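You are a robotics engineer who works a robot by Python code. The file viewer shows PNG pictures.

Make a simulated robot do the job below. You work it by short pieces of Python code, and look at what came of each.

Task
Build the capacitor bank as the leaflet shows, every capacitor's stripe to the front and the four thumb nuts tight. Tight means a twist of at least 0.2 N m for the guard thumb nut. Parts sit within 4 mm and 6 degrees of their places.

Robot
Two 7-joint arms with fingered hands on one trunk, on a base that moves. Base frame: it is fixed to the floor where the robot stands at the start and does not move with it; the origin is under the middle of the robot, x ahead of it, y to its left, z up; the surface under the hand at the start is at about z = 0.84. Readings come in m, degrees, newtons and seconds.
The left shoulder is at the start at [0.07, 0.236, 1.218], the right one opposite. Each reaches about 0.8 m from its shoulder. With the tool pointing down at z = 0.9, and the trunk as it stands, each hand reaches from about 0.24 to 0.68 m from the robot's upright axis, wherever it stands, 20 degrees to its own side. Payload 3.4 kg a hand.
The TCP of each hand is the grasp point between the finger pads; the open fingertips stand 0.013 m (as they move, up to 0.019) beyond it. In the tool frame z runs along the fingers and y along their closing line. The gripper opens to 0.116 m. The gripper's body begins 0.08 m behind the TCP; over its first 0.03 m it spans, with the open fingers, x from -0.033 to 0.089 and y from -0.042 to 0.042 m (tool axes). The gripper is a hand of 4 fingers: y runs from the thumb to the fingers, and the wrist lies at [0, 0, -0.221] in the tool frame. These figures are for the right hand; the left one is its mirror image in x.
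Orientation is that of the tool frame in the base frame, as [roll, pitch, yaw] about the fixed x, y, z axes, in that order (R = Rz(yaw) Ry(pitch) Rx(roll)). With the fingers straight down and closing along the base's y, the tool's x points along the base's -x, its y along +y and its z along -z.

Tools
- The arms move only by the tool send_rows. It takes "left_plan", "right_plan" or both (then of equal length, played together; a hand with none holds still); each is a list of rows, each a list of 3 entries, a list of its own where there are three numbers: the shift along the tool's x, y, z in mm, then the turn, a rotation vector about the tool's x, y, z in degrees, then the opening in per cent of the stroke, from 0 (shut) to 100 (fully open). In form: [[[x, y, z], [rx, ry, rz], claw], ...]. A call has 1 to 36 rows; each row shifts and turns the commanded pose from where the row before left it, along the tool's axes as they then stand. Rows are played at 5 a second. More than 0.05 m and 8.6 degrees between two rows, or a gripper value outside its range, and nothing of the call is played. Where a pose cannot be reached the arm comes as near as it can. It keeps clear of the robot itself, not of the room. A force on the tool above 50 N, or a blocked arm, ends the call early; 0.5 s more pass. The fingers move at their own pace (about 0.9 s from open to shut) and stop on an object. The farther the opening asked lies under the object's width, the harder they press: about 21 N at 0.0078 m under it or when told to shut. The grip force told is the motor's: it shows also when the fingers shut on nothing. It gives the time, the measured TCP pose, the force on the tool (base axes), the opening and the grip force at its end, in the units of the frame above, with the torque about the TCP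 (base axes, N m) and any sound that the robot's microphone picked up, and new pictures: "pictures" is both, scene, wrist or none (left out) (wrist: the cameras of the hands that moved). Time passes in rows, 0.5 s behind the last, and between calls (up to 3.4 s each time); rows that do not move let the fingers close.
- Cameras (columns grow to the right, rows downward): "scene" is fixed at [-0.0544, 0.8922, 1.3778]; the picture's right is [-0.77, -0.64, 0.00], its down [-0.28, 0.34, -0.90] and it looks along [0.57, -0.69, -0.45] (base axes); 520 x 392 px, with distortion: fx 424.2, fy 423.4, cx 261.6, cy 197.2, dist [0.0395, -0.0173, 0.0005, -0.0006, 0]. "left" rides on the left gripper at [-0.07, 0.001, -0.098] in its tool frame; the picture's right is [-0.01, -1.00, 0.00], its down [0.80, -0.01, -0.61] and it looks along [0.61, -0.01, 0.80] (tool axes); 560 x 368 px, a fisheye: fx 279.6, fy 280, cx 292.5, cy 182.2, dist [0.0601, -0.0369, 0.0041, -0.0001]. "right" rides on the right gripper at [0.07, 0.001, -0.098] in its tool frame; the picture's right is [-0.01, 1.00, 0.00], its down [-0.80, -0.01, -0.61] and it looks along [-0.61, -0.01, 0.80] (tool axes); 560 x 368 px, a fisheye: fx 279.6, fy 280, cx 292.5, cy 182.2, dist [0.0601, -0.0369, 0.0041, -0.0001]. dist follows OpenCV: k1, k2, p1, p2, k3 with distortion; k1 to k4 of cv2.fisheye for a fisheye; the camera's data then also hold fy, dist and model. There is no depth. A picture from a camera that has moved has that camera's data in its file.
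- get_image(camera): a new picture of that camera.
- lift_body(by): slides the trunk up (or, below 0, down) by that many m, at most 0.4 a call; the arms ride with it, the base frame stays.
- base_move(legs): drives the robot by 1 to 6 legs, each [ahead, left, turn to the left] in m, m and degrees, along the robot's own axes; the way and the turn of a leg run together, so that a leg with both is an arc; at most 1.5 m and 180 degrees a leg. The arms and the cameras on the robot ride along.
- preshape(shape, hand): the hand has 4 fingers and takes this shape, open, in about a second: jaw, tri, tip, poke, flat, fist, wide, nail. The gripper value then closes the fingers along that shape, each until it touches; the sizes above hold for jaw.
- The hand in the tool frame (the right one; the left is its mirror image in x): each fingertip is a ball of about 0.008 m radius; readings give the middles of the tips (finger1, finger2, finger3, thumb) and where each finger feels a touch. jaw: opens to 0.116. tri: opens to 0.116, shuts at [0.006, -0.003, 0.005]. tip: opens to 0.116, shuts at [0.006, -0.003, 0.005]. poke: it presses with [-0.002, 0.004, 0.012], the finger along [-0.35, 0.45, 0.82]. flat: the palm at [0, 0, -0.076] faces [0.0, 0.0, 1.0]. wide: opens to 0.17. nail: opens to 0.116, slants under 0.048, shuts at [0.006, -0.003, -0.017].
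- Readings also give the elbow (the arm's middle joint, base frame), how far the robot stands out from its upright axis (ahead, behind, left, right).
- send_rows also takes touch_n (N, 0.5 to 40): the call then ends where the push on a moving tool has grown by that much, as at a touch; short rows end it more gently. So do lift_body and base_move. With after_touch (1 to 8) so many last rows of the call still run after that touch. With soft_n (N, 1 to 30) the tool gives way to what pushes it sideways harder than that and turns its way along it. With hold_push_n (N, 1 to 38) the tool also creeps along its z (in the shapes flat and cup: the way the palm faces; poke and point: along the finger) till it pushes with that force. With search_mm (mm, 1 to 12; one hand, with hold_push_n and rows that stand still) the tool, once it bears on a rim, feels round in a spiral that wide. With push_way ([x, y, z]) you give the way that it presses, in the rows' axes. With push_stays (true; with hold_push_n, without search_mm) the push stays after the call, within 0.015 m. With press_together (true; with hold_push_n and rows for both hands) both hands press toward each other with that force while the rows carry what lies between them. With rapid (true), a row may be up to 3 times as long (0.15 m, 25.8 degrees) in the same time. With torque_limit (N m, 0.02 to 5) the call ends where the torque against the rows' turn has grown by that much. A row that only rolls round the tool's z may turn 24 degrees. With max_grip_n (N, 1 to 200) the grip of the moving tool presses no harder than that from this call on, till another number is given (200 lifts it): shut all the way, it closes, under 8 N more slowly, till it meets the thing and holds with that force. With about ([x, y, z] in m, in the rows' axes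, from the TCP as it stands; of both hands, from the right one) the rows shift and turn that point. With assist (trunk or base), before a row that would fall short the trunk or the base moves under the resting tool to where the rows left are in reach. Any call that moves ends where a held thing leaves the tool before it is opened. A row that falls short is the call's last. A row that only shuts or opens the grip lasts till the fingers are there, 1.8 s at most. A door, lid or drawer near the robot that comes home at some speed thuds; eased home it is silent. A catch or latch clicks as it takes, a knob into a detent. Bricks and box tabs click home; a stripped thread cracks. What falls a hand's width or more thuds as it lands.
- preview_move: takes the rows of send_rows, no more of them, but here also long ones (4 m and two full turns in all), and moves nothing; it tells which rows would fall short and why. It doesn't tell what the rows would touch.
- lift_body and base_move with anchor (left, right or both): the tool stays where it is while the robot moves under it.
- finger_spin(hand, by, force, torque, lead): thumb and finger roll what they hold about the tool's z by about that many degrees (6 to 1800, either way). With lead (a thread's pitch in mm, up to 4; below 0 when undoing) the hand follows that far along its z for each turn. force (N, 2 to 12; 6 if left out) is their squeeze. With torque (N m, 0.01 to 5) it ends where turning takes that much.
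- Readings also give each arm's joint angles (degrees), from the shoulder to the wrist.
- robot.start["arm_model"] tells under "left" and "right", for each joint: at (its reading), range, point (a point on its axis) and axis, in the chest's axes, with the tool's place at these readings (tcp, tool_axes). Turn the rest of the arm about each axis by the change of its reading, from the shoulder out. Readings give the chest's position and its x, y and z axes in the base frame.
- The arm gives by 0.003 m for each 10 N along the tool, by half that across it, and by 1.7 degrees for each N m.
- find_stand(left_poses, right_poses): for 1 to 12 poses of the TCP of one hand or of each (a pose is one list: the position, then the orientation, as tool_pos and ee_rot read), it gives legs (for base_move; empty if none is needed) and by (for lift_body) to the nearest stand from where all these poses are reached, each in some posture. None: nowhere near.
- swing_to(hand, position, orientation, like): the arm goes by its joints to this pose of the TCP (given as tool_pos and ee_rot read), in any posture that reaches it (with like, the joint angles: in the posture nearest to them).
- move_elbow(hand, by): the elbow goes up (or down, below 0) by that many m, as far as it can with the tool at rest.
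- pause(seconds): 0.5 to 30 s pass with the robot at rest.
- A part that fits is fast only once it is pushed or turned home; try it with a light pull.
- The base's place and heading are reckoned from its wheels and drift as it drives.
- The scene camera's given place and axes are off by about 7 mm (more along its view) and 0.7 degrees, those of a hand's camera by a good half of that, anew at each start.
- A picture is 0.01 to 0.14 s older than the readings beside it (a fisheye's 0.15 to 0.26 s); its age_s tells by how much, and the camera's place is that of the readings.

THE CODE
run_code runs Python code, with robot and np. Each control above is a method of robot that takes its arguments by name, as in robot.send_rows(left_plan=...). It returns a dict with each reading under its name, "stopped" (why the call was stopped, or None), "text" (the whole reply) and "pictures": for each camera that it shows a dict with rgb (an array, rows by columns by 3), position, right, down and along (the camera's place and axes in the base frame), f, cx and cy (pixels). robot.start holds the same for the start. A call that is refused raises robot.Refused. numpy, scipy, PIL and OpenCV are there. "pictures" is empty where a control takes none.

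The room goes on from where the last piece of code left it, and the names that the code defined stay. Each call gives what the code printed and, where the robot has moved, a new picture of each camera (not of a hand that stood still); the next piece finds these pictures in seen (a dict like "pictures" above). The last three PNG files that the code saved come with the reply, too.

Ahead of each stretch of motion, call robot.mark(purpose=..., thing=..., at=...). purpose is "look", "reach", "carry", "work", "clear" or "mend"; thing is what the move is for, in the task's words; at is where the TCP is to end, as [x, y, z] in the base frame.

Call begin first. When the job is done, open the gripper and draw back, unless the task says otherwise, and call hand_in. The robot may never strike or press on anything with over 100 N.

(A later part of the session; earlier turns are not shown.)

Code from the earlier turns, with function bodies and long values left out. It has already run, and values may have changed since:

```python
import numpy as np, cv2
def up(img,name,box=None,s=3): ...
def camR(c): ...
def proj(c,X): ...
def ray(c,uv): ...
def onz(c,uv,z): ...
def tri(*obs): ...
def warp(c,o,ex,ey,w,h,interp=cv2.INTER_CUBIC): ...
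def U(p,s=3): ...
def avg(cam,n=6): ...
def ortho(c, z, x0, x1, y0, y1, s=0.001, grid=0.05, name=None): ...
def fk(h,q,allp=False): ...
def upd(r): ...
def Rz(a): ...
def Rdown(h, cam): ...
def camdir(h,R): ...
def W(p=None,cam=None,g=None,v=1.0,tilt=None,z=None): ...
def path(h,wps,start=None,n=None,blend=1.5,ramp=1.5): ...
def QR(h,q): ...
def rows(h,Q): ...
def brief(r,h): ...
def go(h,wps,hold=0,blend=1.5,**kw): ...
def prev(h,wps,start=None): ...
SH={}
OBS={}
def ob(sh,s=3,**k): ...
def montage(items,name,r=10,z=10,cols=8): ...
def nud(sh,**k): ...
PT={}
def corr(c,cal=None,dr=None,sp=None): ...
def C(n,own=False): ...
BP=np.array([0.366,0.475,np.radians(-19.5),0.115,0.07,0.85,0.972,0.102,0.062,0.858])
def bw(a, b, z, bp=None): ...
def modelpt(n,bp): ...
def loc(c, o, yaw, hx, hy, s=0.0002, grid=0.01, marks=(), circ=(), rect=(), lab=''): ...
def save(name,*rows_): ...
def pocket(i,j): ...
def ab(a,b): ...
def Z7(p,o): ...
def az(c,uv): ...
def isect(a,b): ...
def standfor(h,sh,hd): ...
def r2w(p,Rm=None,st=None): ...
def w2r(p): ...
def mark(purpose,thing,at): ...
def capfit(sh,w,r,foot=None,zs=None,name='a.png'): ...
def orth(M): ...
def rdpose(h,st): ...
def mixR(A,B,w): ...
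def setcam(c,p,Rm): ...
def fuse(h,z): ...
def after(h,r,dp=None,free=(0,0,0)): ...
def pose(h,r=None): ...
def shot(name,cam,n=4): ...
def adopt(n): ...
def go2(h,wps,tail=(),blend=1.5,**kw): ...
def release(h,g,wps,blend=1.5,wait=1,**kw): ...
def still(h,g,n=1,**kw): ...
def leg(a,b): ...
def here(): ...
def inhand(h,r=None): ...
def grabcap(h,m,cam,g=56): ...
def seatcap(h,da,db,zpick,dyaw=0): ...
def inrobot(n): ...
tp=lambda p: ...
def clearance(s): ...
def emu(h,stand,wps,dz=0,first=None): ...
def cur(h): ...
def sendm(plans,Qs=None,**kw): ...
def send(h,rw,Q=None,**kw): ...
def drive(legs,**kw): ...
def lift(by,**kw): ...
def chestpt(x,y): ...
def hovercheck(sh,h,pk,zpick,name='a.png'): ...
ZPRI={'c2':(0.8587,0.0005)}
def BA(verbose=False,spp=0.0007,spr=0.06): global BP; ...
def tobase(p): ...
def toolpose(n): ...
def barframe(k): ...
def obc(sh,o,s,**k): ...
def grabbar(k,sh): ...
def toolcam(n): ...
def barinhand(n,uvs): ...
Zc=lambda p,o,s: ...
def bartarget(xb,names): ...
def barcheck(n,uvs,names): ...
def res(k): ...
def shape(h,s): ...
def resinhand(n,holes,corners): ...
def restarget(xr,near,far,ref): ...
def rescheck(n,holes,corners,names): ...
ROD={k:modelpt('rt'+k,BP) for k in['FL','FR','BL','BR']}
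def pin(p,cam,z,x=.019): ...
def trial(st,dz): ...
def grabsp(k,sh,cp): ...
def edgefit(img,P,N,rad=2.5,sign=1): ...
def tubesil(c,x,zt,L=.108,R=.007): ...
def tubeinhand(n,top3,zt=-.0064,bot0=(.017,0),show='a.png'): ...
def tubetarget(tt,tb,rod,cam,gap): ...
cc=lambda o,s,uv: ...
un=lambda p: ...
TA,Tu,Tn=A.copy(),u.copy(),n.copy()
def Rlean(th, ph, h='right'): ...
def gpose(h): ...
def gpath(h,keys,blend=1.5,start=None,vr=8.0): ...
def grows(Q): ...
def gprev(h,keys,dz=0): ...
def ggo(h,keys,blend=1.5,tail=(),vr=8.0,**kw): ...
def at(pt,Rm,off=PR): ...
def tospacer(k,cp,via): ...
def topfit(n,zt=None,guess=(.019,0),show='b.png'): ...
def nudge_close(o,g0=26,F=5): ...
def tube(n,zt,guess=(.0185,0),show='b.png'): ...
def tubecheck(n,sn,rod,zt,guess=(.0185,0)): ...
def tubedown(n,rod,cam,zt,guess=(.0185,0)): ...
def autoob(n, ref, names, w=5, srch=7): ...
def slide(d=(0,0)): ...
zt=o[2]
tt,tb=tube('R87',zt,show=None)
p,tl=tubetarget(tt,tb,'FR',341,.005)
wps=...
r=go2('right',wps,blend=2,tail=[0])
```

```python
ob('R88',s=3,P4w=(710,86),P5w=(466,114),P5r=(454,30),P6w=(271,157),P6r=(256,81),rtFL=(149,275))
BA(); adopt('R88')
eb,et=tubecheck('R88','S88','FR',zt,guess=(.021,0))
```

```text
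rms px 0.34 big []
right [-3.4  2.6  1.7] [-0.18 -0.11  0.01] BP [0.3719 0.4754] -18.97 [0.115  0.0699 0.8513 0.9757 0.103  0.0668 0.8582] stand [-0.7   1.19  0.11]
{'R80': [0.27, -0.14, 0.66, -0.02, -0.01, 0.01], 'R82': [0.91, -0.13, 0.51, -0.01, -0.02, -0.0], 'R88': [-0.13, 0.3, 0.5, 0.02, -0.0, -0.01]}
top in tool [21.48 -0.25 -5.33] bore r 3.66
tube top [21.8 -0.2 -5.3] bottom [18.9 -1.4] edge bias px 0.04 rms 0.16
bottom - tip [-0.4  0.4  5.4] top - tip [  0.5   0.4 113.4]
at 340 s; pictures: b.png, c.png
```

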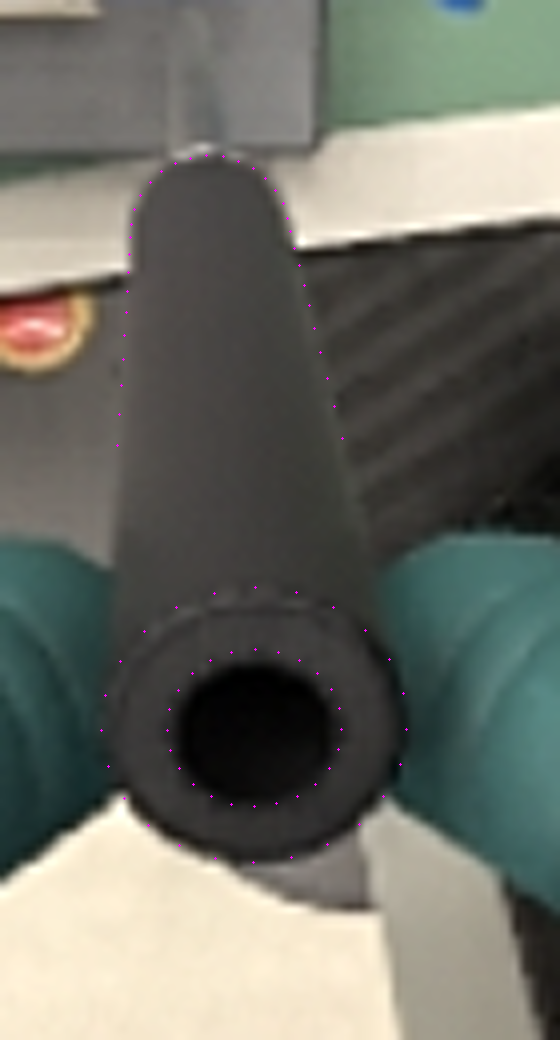

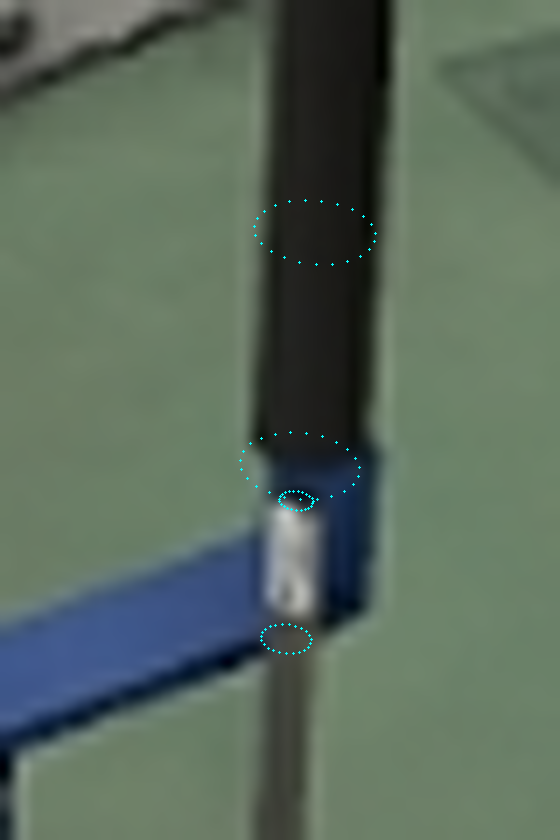

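```python
c=cur('right')
r=go2('right',[W([c[0]+.0008,c[1]-.0001,c[2]-.003],tilt=c[4:6],v=.08)],blend=.5)
shot('R89','right'); shot('S89','scene')
autoob('R89','R88',[k for s,k in OBS if s=='R88'],w=4)
BA(); adopt('R89'); eb,et=tubecheck('R89','S89','FR',zt,guess=(.021,0))
```

```text
right t 341.2 stop None pos [0.2488 0.3962 1.0806] cam 341.1 tilt [-0.91 -0.38] F [0.4, 1.2, 0.3] T [-0.01, 0.0, -0.01] w 0.0043 gf 2.9 q [88.0, 24.1, -92.7, 135.3, 86.3, -89.8, -123.4]
    right_touch: [[0.0212, 0.0068, 0.0054], -, -, [0.0197, -0.0069, 0.0055]] | right joints allow a turn about the tool's z of: [300.0, -40.0]
{'P4w': 0.98, 'P5w': 0.98, 'P5r': 0.98, 'P6w': 0.98, 'P6r': 0.98, 'rtFL': 0.94}
rms px 0.34 big []
right [-3.4  2.6  1.7] [-0.17 -0.11  0.01] BP [0.3719 0.4754] -18.97 [0.115  0.0699 0.8513 0.9757 0.103  0.0668 0.8582] stand [-0.76  1.12  0.11]
{'R82': [0.93, -0.14, 0.51, -0.01, -0.02, -0.0], 'R88': [-0.04, 0.35, 0.46, 0.02, -0.0, -0.01], 'R89': [-0.33, -0.14, 0.5, 0.01, 0.0, 0.0]}
top in tool [21.45 -0.26 -5.33] bore r 3.71
tube top [21.7 -0.3 -5.3] bottom [19.1 -1.3] edge bias px -0.0 rms 0.27
bottom - tip [-0.1 -0.5  2.9] top - tip [  0.5  -0.4 110.9]
at 341 s; pictures: scene, b.png, c.png
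```

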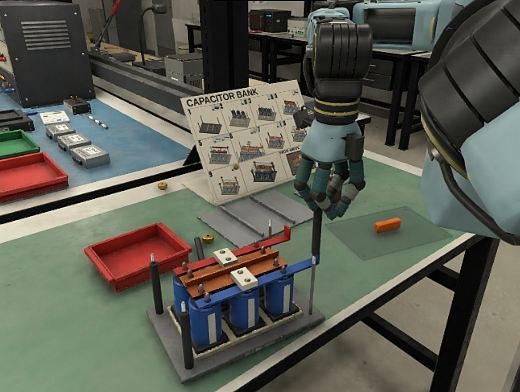

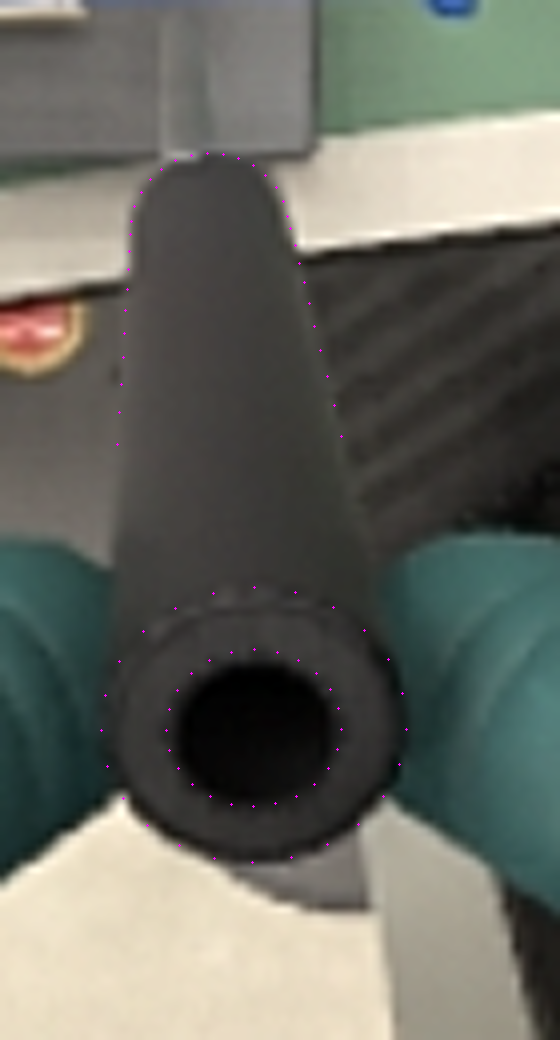

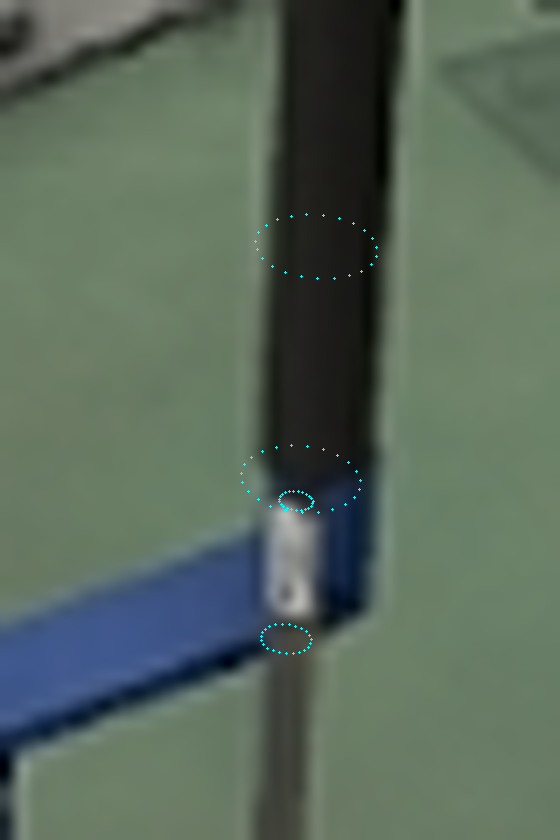

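```python
r=upd(robot.pause(seconds=.8)); after('right',r,np.zeros(3)); brief(r,'right')
shot('R90','right'); shot('S90','scene',8)
autoob('R90','R88',[k for s,k in OBS if s=='R88'],w=4)
BA(); adopt('R90'); eb,et=tubecheck('R90','S90','FR',zt,guess=(.021,0))
```

```text
right t 342.0 stop None pos [0.2482 0.3955 1.0811] cam 341.1 tilt [-0.91 -0.38] F [-0.1, 0.8, -0.1] T [0.01, 0.02, 0.0] w 0.0043 gf 2.8 q [88.0, 24.1, -92.7, 135.4, 86.3, -89.8, -123.4]
    right_mean force: [-0.07, 0.11, 0.03] | right_touch: [[0.0205, 0.0059, 0.005], -, -, [0.0199, -0.0068, 0.0053]]
{'P4w': 0.97, 'P5w': 0.97, 'P5r': 0.97, 'P6w': 0.98, 'P6r': 0.98, 'rtFL': 0.95}
rms px 0.33 big []
right [-3.4  2.6  1.7] [-0.17 -0.11  0.01] BP [0.3719 0.4754] -18.97 [0.115  0.0699 0.8513 0.9758 0.103  0.0668 0.8582] stand [-0.78  1.05  0.12]
{'R88': [-0.01, 0.4, 0.46, 0.02, -0.0, -0.01], 'R89': [-0.3, -0.1, 0.5, 0.01, 0.0, -0.0], 'R90': [-0.08, -0.24, -0.02, -0.01, -0.0, 0.0]}
top in tool [21.47 -0.22 -5.33] bore r 3.69
tube top [21.8 -0.2 -5.3] bottom [19.1 -1.3] edge bias px -0.01 rms 0.34
bottom - tip [-0.4 -1.3  2.8] top - tip [  0.2  -1.1 110.8]
at 342 s; pictures: scene, b.png, c.png
```

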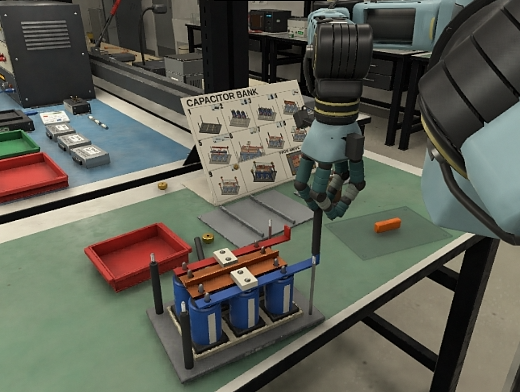

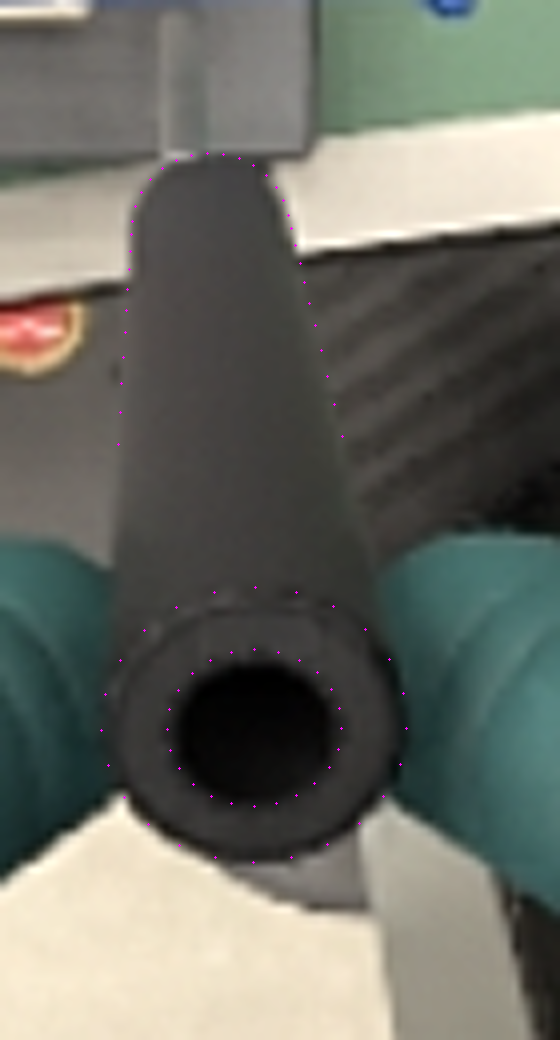

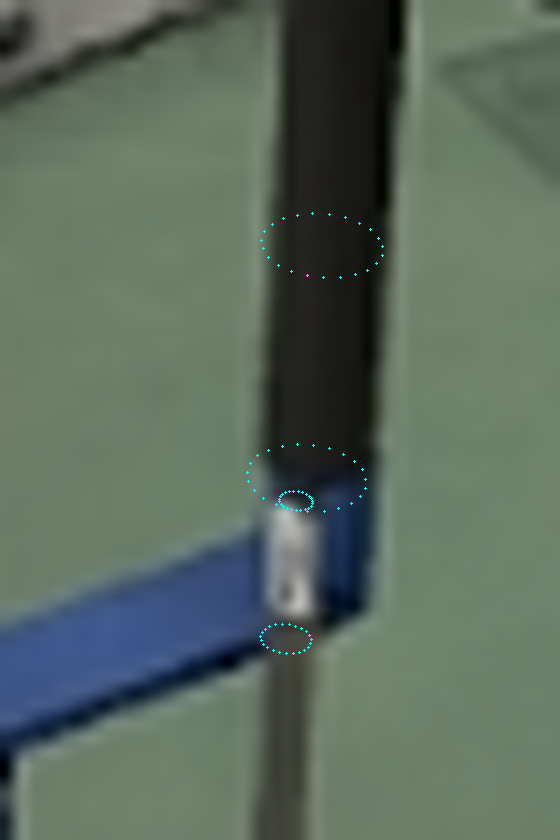

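```python
def slide(d=(0,0),zend=.944):
    c=cur('right')
    r=go2('right',[W([c[0]+d[0],c[1]+d[1],c[2]-.001],tilt=c[4:6],v=.04),W(z=c[2]-.015,v=.08),W(z=.962,v=.2),W(z=zend,v=.09)],blend=.6,touch_n=2.); print(r['right_fingertips']); return r
r=slide((.0008,.0015))
shot('R91','right'); shot('S91','scene'); up(SH['R91']['rgb'],'a.png'); up(SH['S91']['rgb'],'c.png',(260,210,370,330),8)
```

```text
right t 348.8 stop stopped in row 22 (right hand): the force on the tool changed by as much as was asked; the commanded pose now lies on the row's line, as far along as the tool got pos [0.2486 0.3966 0.9501] cam 341.1 tilt [-0.9 -0.4] F [-1.3, -0.9, 0.1] T [0.02, 0.01, -0.02] w 0.0041 gf 2.6 q [75.8, 21.8, -110.5, 126.2, 63.7, -78.9, -125.1]
    right_touch: [[0.0201, 0.0056, 0.0055], -, -, [0.0202, -0.0072, 0.0053]] | right joints allow a turn about the tool's z of: [330.0, -50.0] | stopped in row 22 (right hand): the force on the tool changed by as much as was asked; the commanded pose now lies on the row's line, as far along as the tool got
[[0.0184, 0.0115, 0.0047], [-0.0182, 0.0063, 0.0032], [-0.0184, -0.0077, 0.0042], [0.0183, -0.0124, 0.0051]]
at 349 s; pictures: scene, right, a.png, c.png
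```

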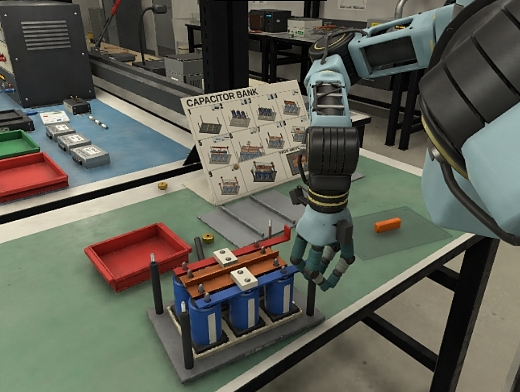

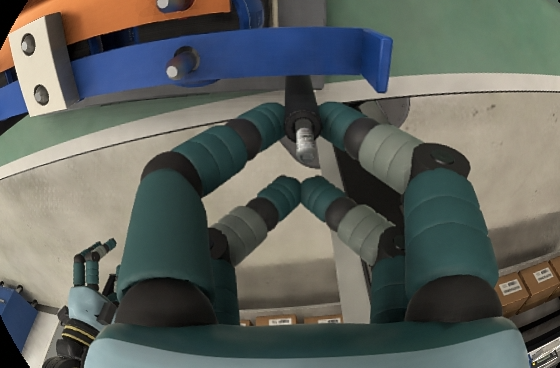

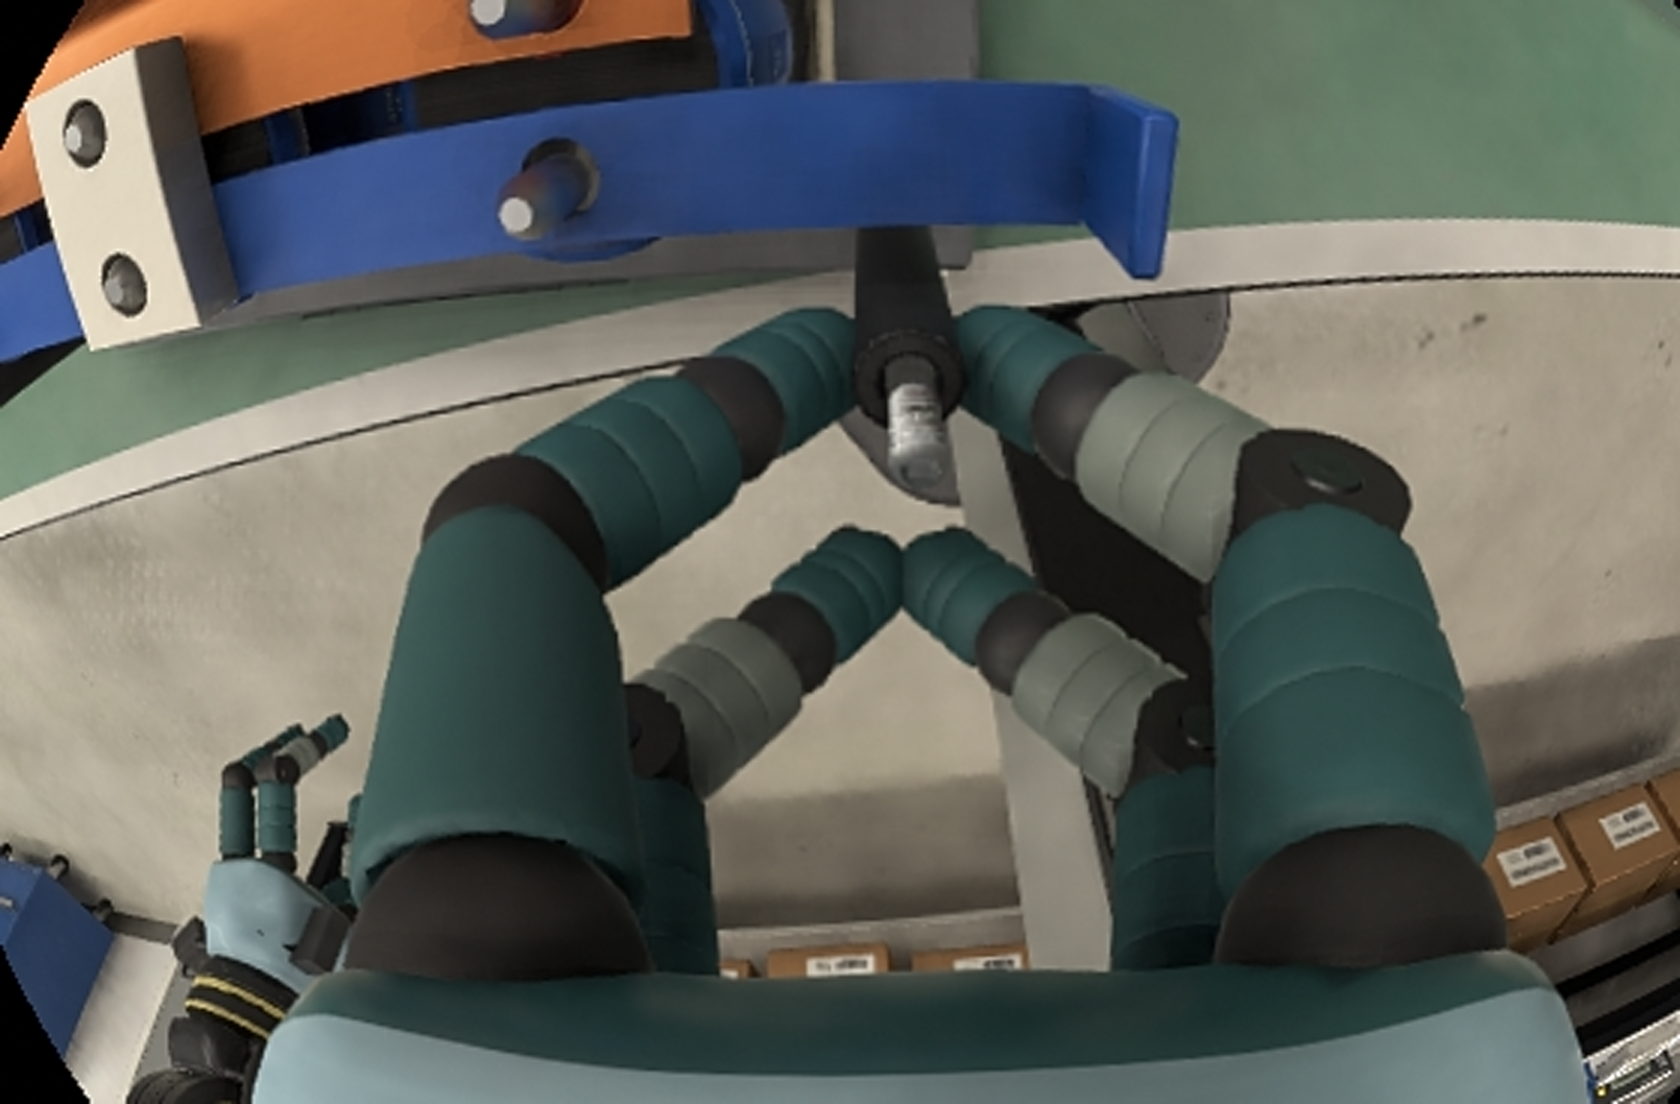

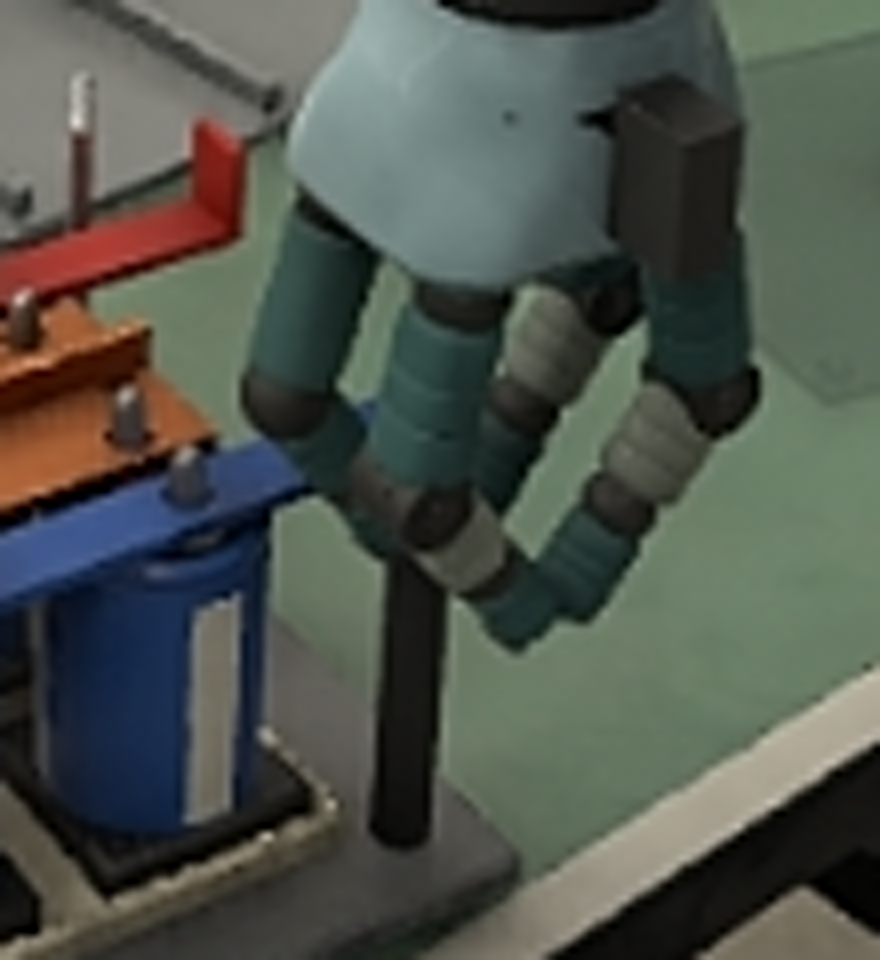

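```python
c=cur('right'); mark('clear','spacer',[c[0],c[1],1.0])
r=release('right',19,[W(z=1.005,v=.6,tilt=(0,0))],blend=1)
P0=TA+.006*Tu; P0[2]=.8485
def upkeys(P0,th0=150,thE=141):
    ks=[]
    for ph,th,ds,dh in[(10,th0,0,.001),(20,th0-1,-.002,.002),(32,th0-3,-.008,.004),(45,th0-7,-.018,.008),(60,th0-12,-.028,.018)]:
        Rm=Rlean(th,ph); ks.append((at(P0+Tu*ds+[0,0,.100*np.sin(np.radians(ph))+dh],Rm),Rm,None,.5))
    Rm=Rlean(136,78); ks.append((at([.495,.41,1.0],Rm),Rm,None,.6))
    Rm=Rlean(thE,90); ks.append((at([.465,.37,1.08],Rm),Rm,None,.6))
    return ks
Rm=Rlean(141,90); rod=modelpt('rtBR',BP)
pre=[(np.array([.36,.42,1.12]),Rlean(280,0)),(np.array([.45,.43,1.1]),Rlean(215,0)),(at(P0+[0,0,.1],Rlean(150,0)),Rlean(150,0)),(at(P0,Rlean(150,0)),Rlean(150,0))]
for dz in(-.08,-.11):
    pre2=[(k[0]+[0,0,dz*(i<2)],k[1]) for i,k in enumerate(pre)]
    r=gprev('right',pre2+upkeys(P0)+[(at([*rod[:2],1.095],Rm),Rm),(at([*rod[:2],.948],Rm),Rm)],dz)
shot('R92','right'); up(SH['R92']['rgb'],'a.png')
```

```text
right t 351.2 stop None pos [0.2485 0.3968 1.0056] cam 341.1 tilt [ 0.03 -0.11] F [0.8, 0.3, -1.0] T [0.01, 0.01, 0.0] w 0.0224 gf 0.0 q [80.9, 23.8, -103.4, 131.9, 71.9, -83.2, -124.5]
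    right joints allow a turn about the tool's z of: [310.0, -50.0]
36 rows: every row is in reach
36 rows: every row is in reach
at 351 s; pictures: scene, right, a.png
```

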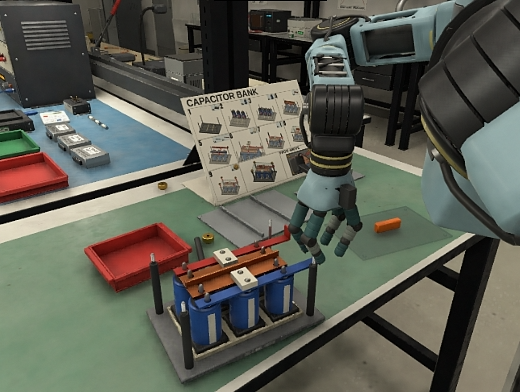

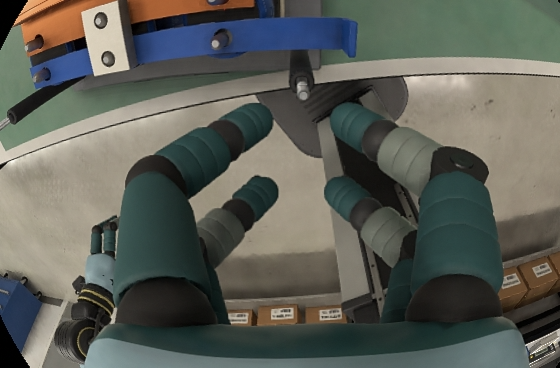

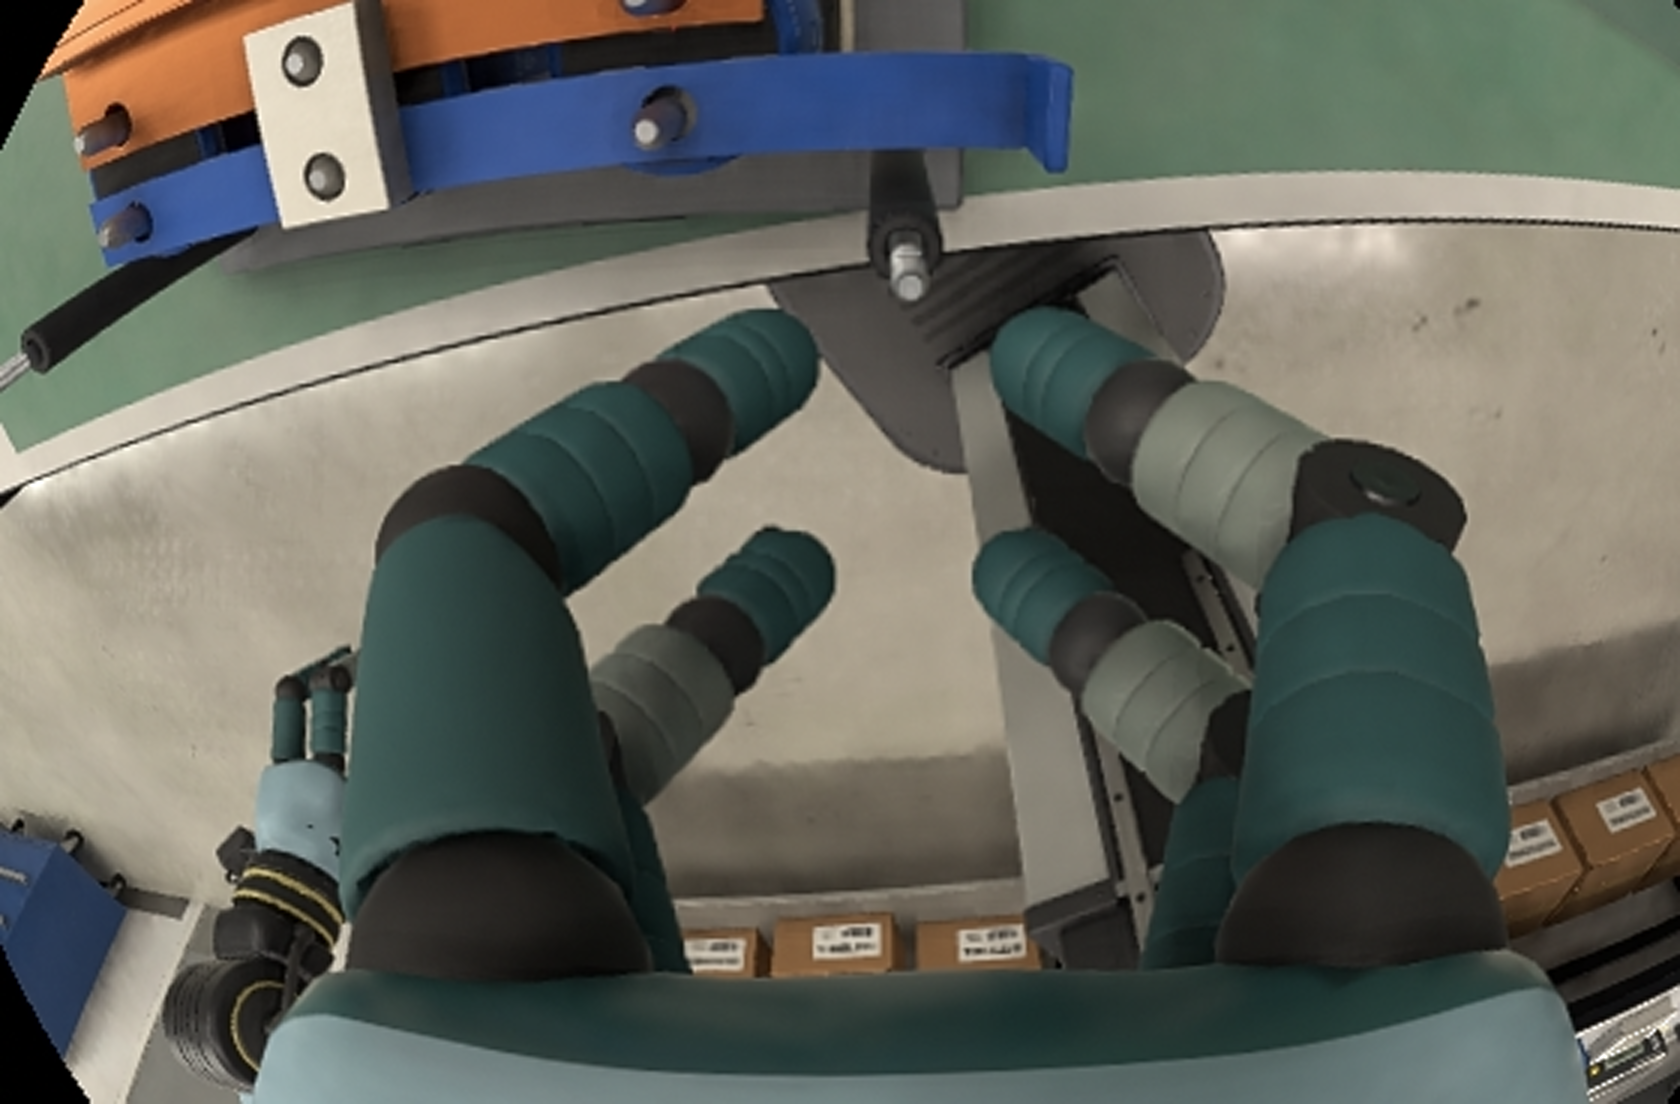

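```python
g=at(P0,Rlean(150,0)); print(g)
mark('mend','fallen spacer',g)
r=go2('right',[W([.33,.41,1.025],290),W([.46,.42,1.02],190),W([g[0],g[1],1.005],150,19)])
r=lift(-.10); r=upd(robot.pause(seconds=.5)); after('right',r); print(cur('right'),r['right_elbow'])
shot('R93','right'); shot('S93','scene'); up(SH['R93']['rgb'],'a.png')
```

```text
[0.51495741 0.41677452 0.853     ]
right t 356.8 stop None pos [0.515  0.417  1.0053] cam 150.1 tilt [-0.06  0.07] F [-0.1, 0.5, 0.4] T [0.0, 0.02, 0.01] w 0.0224 gf 0.1 q [74.0, 24.2, -84.7, 80.9, 75.9, -86.5, 12.7]
    right joints allow a turn about the tool's z of: [160.0, -180.0]
trunk [0.002, 0.3545, 1.2216] [-0.728, 0.212] None
[ 5.15487482e-01  4.18308407e-01  9.04900000e-01  1.50059461e+02
 -6.25175071e-02  7.13256212e-02  1.90000000e+01] [0.3974, 0.1318, 1.1524]
at 359 s; pictures: scene, right, left, a.png
```

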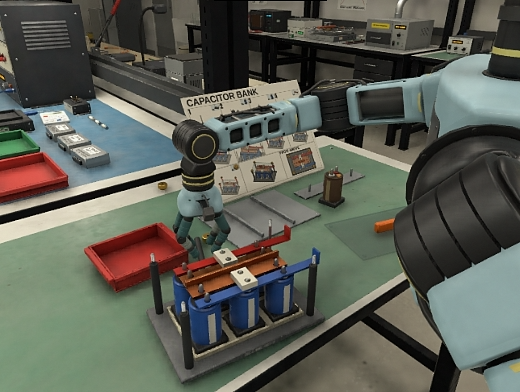

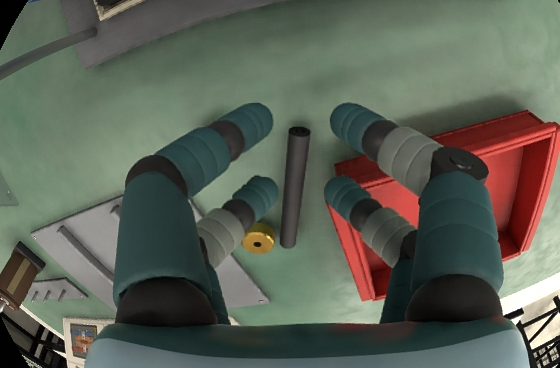

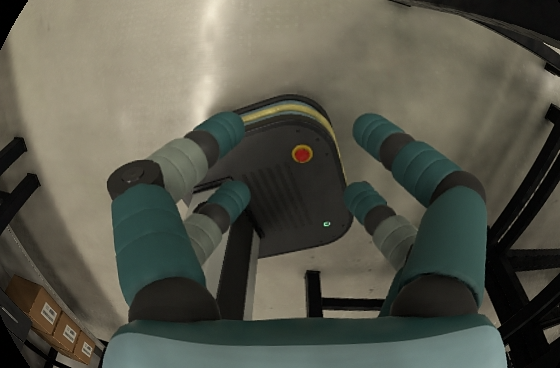

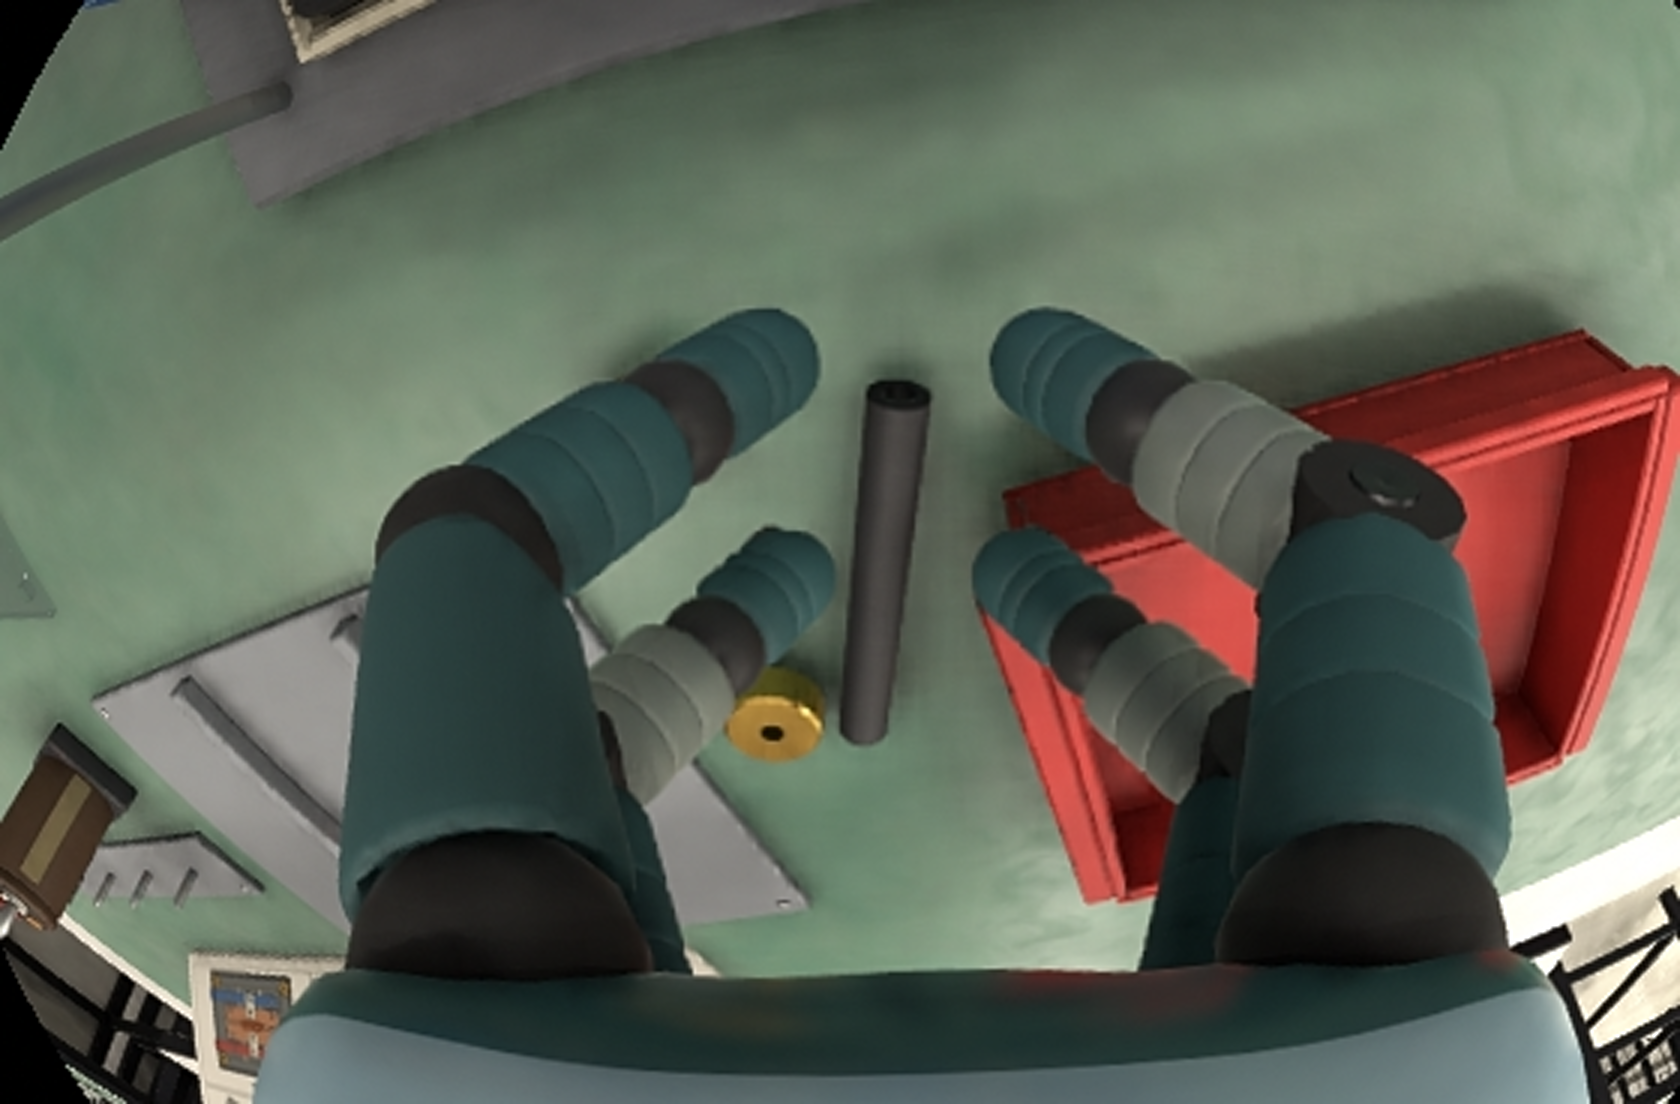

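```python
ob('R93',s=3,n2=(772,733),rbBR=(283,94),scr1=(104,712),scr2=(245,887),tA=(898,394))
obc('R71',(230,45),12,tA=(740,207)); ZPRI['tA']=(.8472,.0005)
BA(); adopt('R93'); c=C('R93',1)
A=onz(c,U((898,394)),.8472); A2=onz(c,U((864,728)),.8472); u=(A2-A)/np.linalg.norm(A2-A); n=np.array([-u[1],u[0],0])
print('A',A.round(4),PT['tA'].round(4),TA.round(4),'dir',np.degrees(np.arctan2(u[1],u[0])),'len',np.linalg.norm(A2-A))
print('foot',un(onz(c,U((1004,492)),.8412)),un(onz(c,U((1582,331)),.8412)),'n1',un(PT['n1']),'n2',un(PT['n2']))
TA,Tu,Tn=A.copy(),u.copy(),n.copy(); print(cur('right'))
```

```text
rms px 0.33 big []
right [-3.4  2.6  1.7] [-0.17 -0.11  0.  ] BP [0.3719 0.4754] -18.96 [0.115  0.0699 0.8512 0.9758 0.103  0.0668 0.8582] stand [-0.85  0.98  0.13]
{'R89': [-0.26, -0.11, 0.5, 0.01, 0.0, -0.0], 'R90': [-0.04, -0.26, -0.02, -0.01, -0.0, 0.0], 'R93': [-0.27, 0.23, -0.24, 0.02, 0.02, 0.04]}
A [0.5263 0.4109 0.8472] [0.5263 0.4108 0.8472] [0.5265 0.4107 0.847 ] dir -34.78750373689645 len 0.10485548657579158
foot [26.1 27.3  1.2] [-38.1 170.6   1.2] n1 [ 12.7 -52.7  15.8] n2 [ 98.8 -25.1  15.9]
[ 5.15521294e-01  4.17119768e-01  9.04758425e-01  1.50073771e+02
 -6.25353187e-02  7.13100053e-02  1.90000000e+01]
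at 359 s; pictures: none, as the robot has not moved
```

```python
P0=TA+.0065*Tu; P0[2]=.8485; g=at(P0,Rlean(150,0))
r=go2('right',[W([g[0],g[1],.893],150,18,v=.15),W(z=.862,v=.18),W(z=.846,v=.07)],blend=.6,touch_n=2); print(r['right_fingertips'])
shot('R94','right'); shot('S94','scene'); up(SH['R94']['rgb'],'a.png')
```

```text
right t 362.4 stop stopped in row 12 (right hand): the force on the tool changed by as much as was asked; the commanded pose now lies on the row's line, as far along as the tool got pos [0.515  0.4169 0.8536] cam 150.0 tilt [0.04 0.01] F [-0.4, -0.6, 0.1] T [0.02, -0.02, -0.03] w 0.0212 gf 0.0 q [69.9, 22.8, -87.1, 77.2, 72.8, -80.9, 11.9]
    right joints allow a turn about the tool's z of: [200.0, -180.0] | stopped in row 12 (right hand): the force on the tool changed by as much as was asked; the commanded pose now lies on the row's line, as far along as the tool got
[[0.0187, 0.0179, 0.0047], [-0.0188, 0.0193, 0.0042], [-0.0185, -0.0185, 0.0045], [0.0181, -0.0193, 0.0052]]
at 362 s; pictures: scene, right, a.png
```

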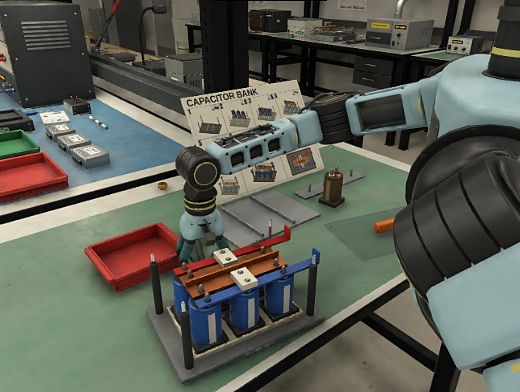

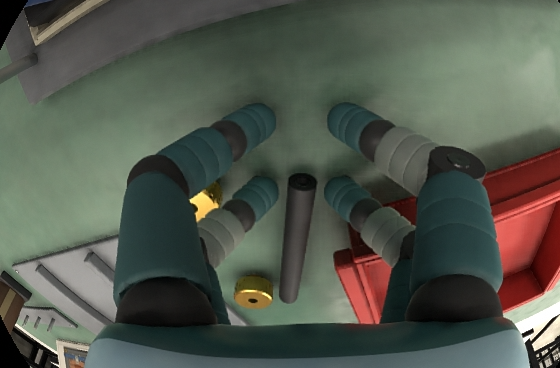

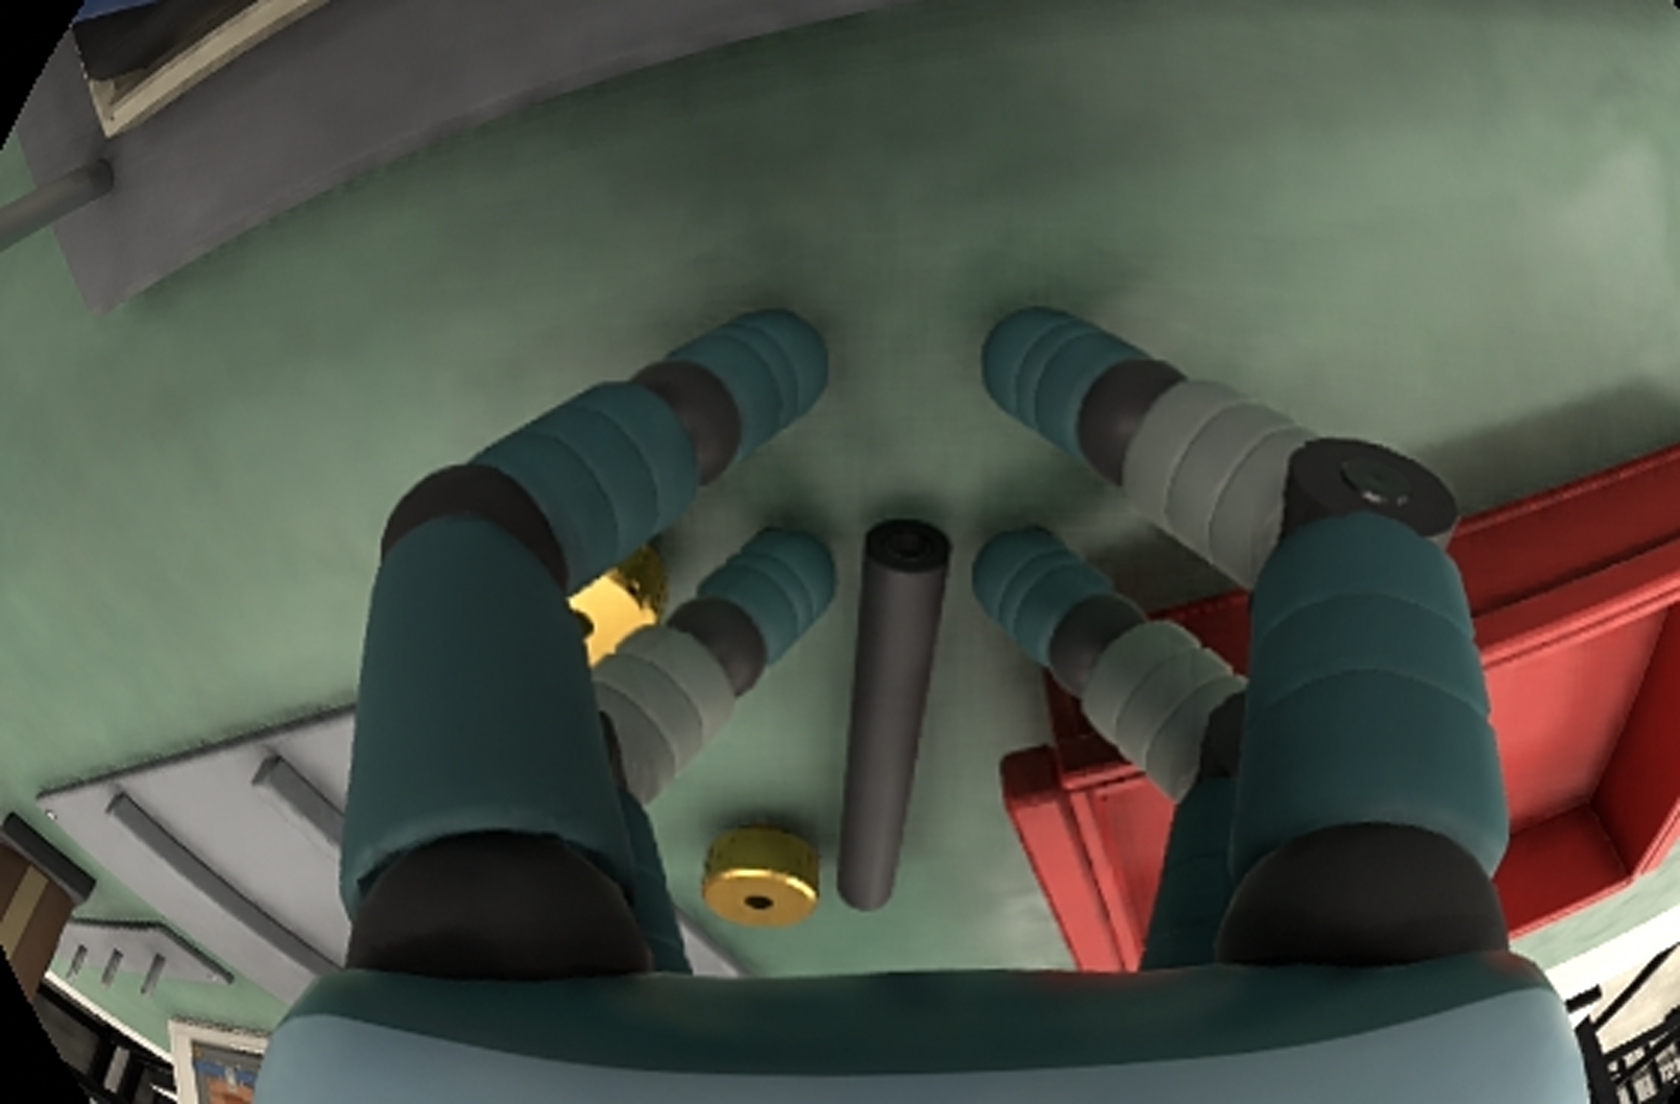

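```python
r=still('right',18,3,hold_push_n=3,max_grip_n=3.5)
r=still('right',0,3,hold_push_n=3,max_grip_n=3.5); print(r['right_fingertips'])
shot('R95','right'); up(SH['R95']['rgb'],'a.png',(230,160,370,330),7)
```

```text
right t 363.3 stop None pos [0.5149 0.417  0.8532] cam 150.0 tilt [0.07 0.02] F [0.1, -1.2, 4.8] T [-0.06, 0.14, 0.04] w 0.0213 gf 0.0 q [69.8, 22.7, -87.1, 76.9, 72.8, -80.9, 11.7]
    right_mean force: [0.54, -0.9, 2.52] | right_touch: [-, -, -, [0.0195, -0.0202, 0.0134]] | right joints allow a turn about the tool's z of: [200.0, -180.0]
right t 365.5 stop None pos [0.5148 0.4171 0.8531] cam 149.9 tilt [ 0.1  -0.02] F [0.7, 0.0, 2.8] T [-0.03, -0.04, 0.0] w 0.0019 gf 3.4 q [69.7, 22.9, -87.1, 77.3, 72.6, -80.8, 12.0]
    right_mean force: [0.44, -0.32, 2.97] | right_touch: [-, [-0.0183, 0.0086, 0.0063], [-0.0192, -0.0063, 0.0054], -] | right joints allow a turn about the tool's z of: [200.0, -180.0]
[[0.019, 0.0072, 0.0038], [-0.0185, 0.0135, 0.004], [-0.0189, -0.012, 0.0043], [0.0181, -0.0058, 0.0036]]
at 366 s; pictures: scene, right, a.png
```

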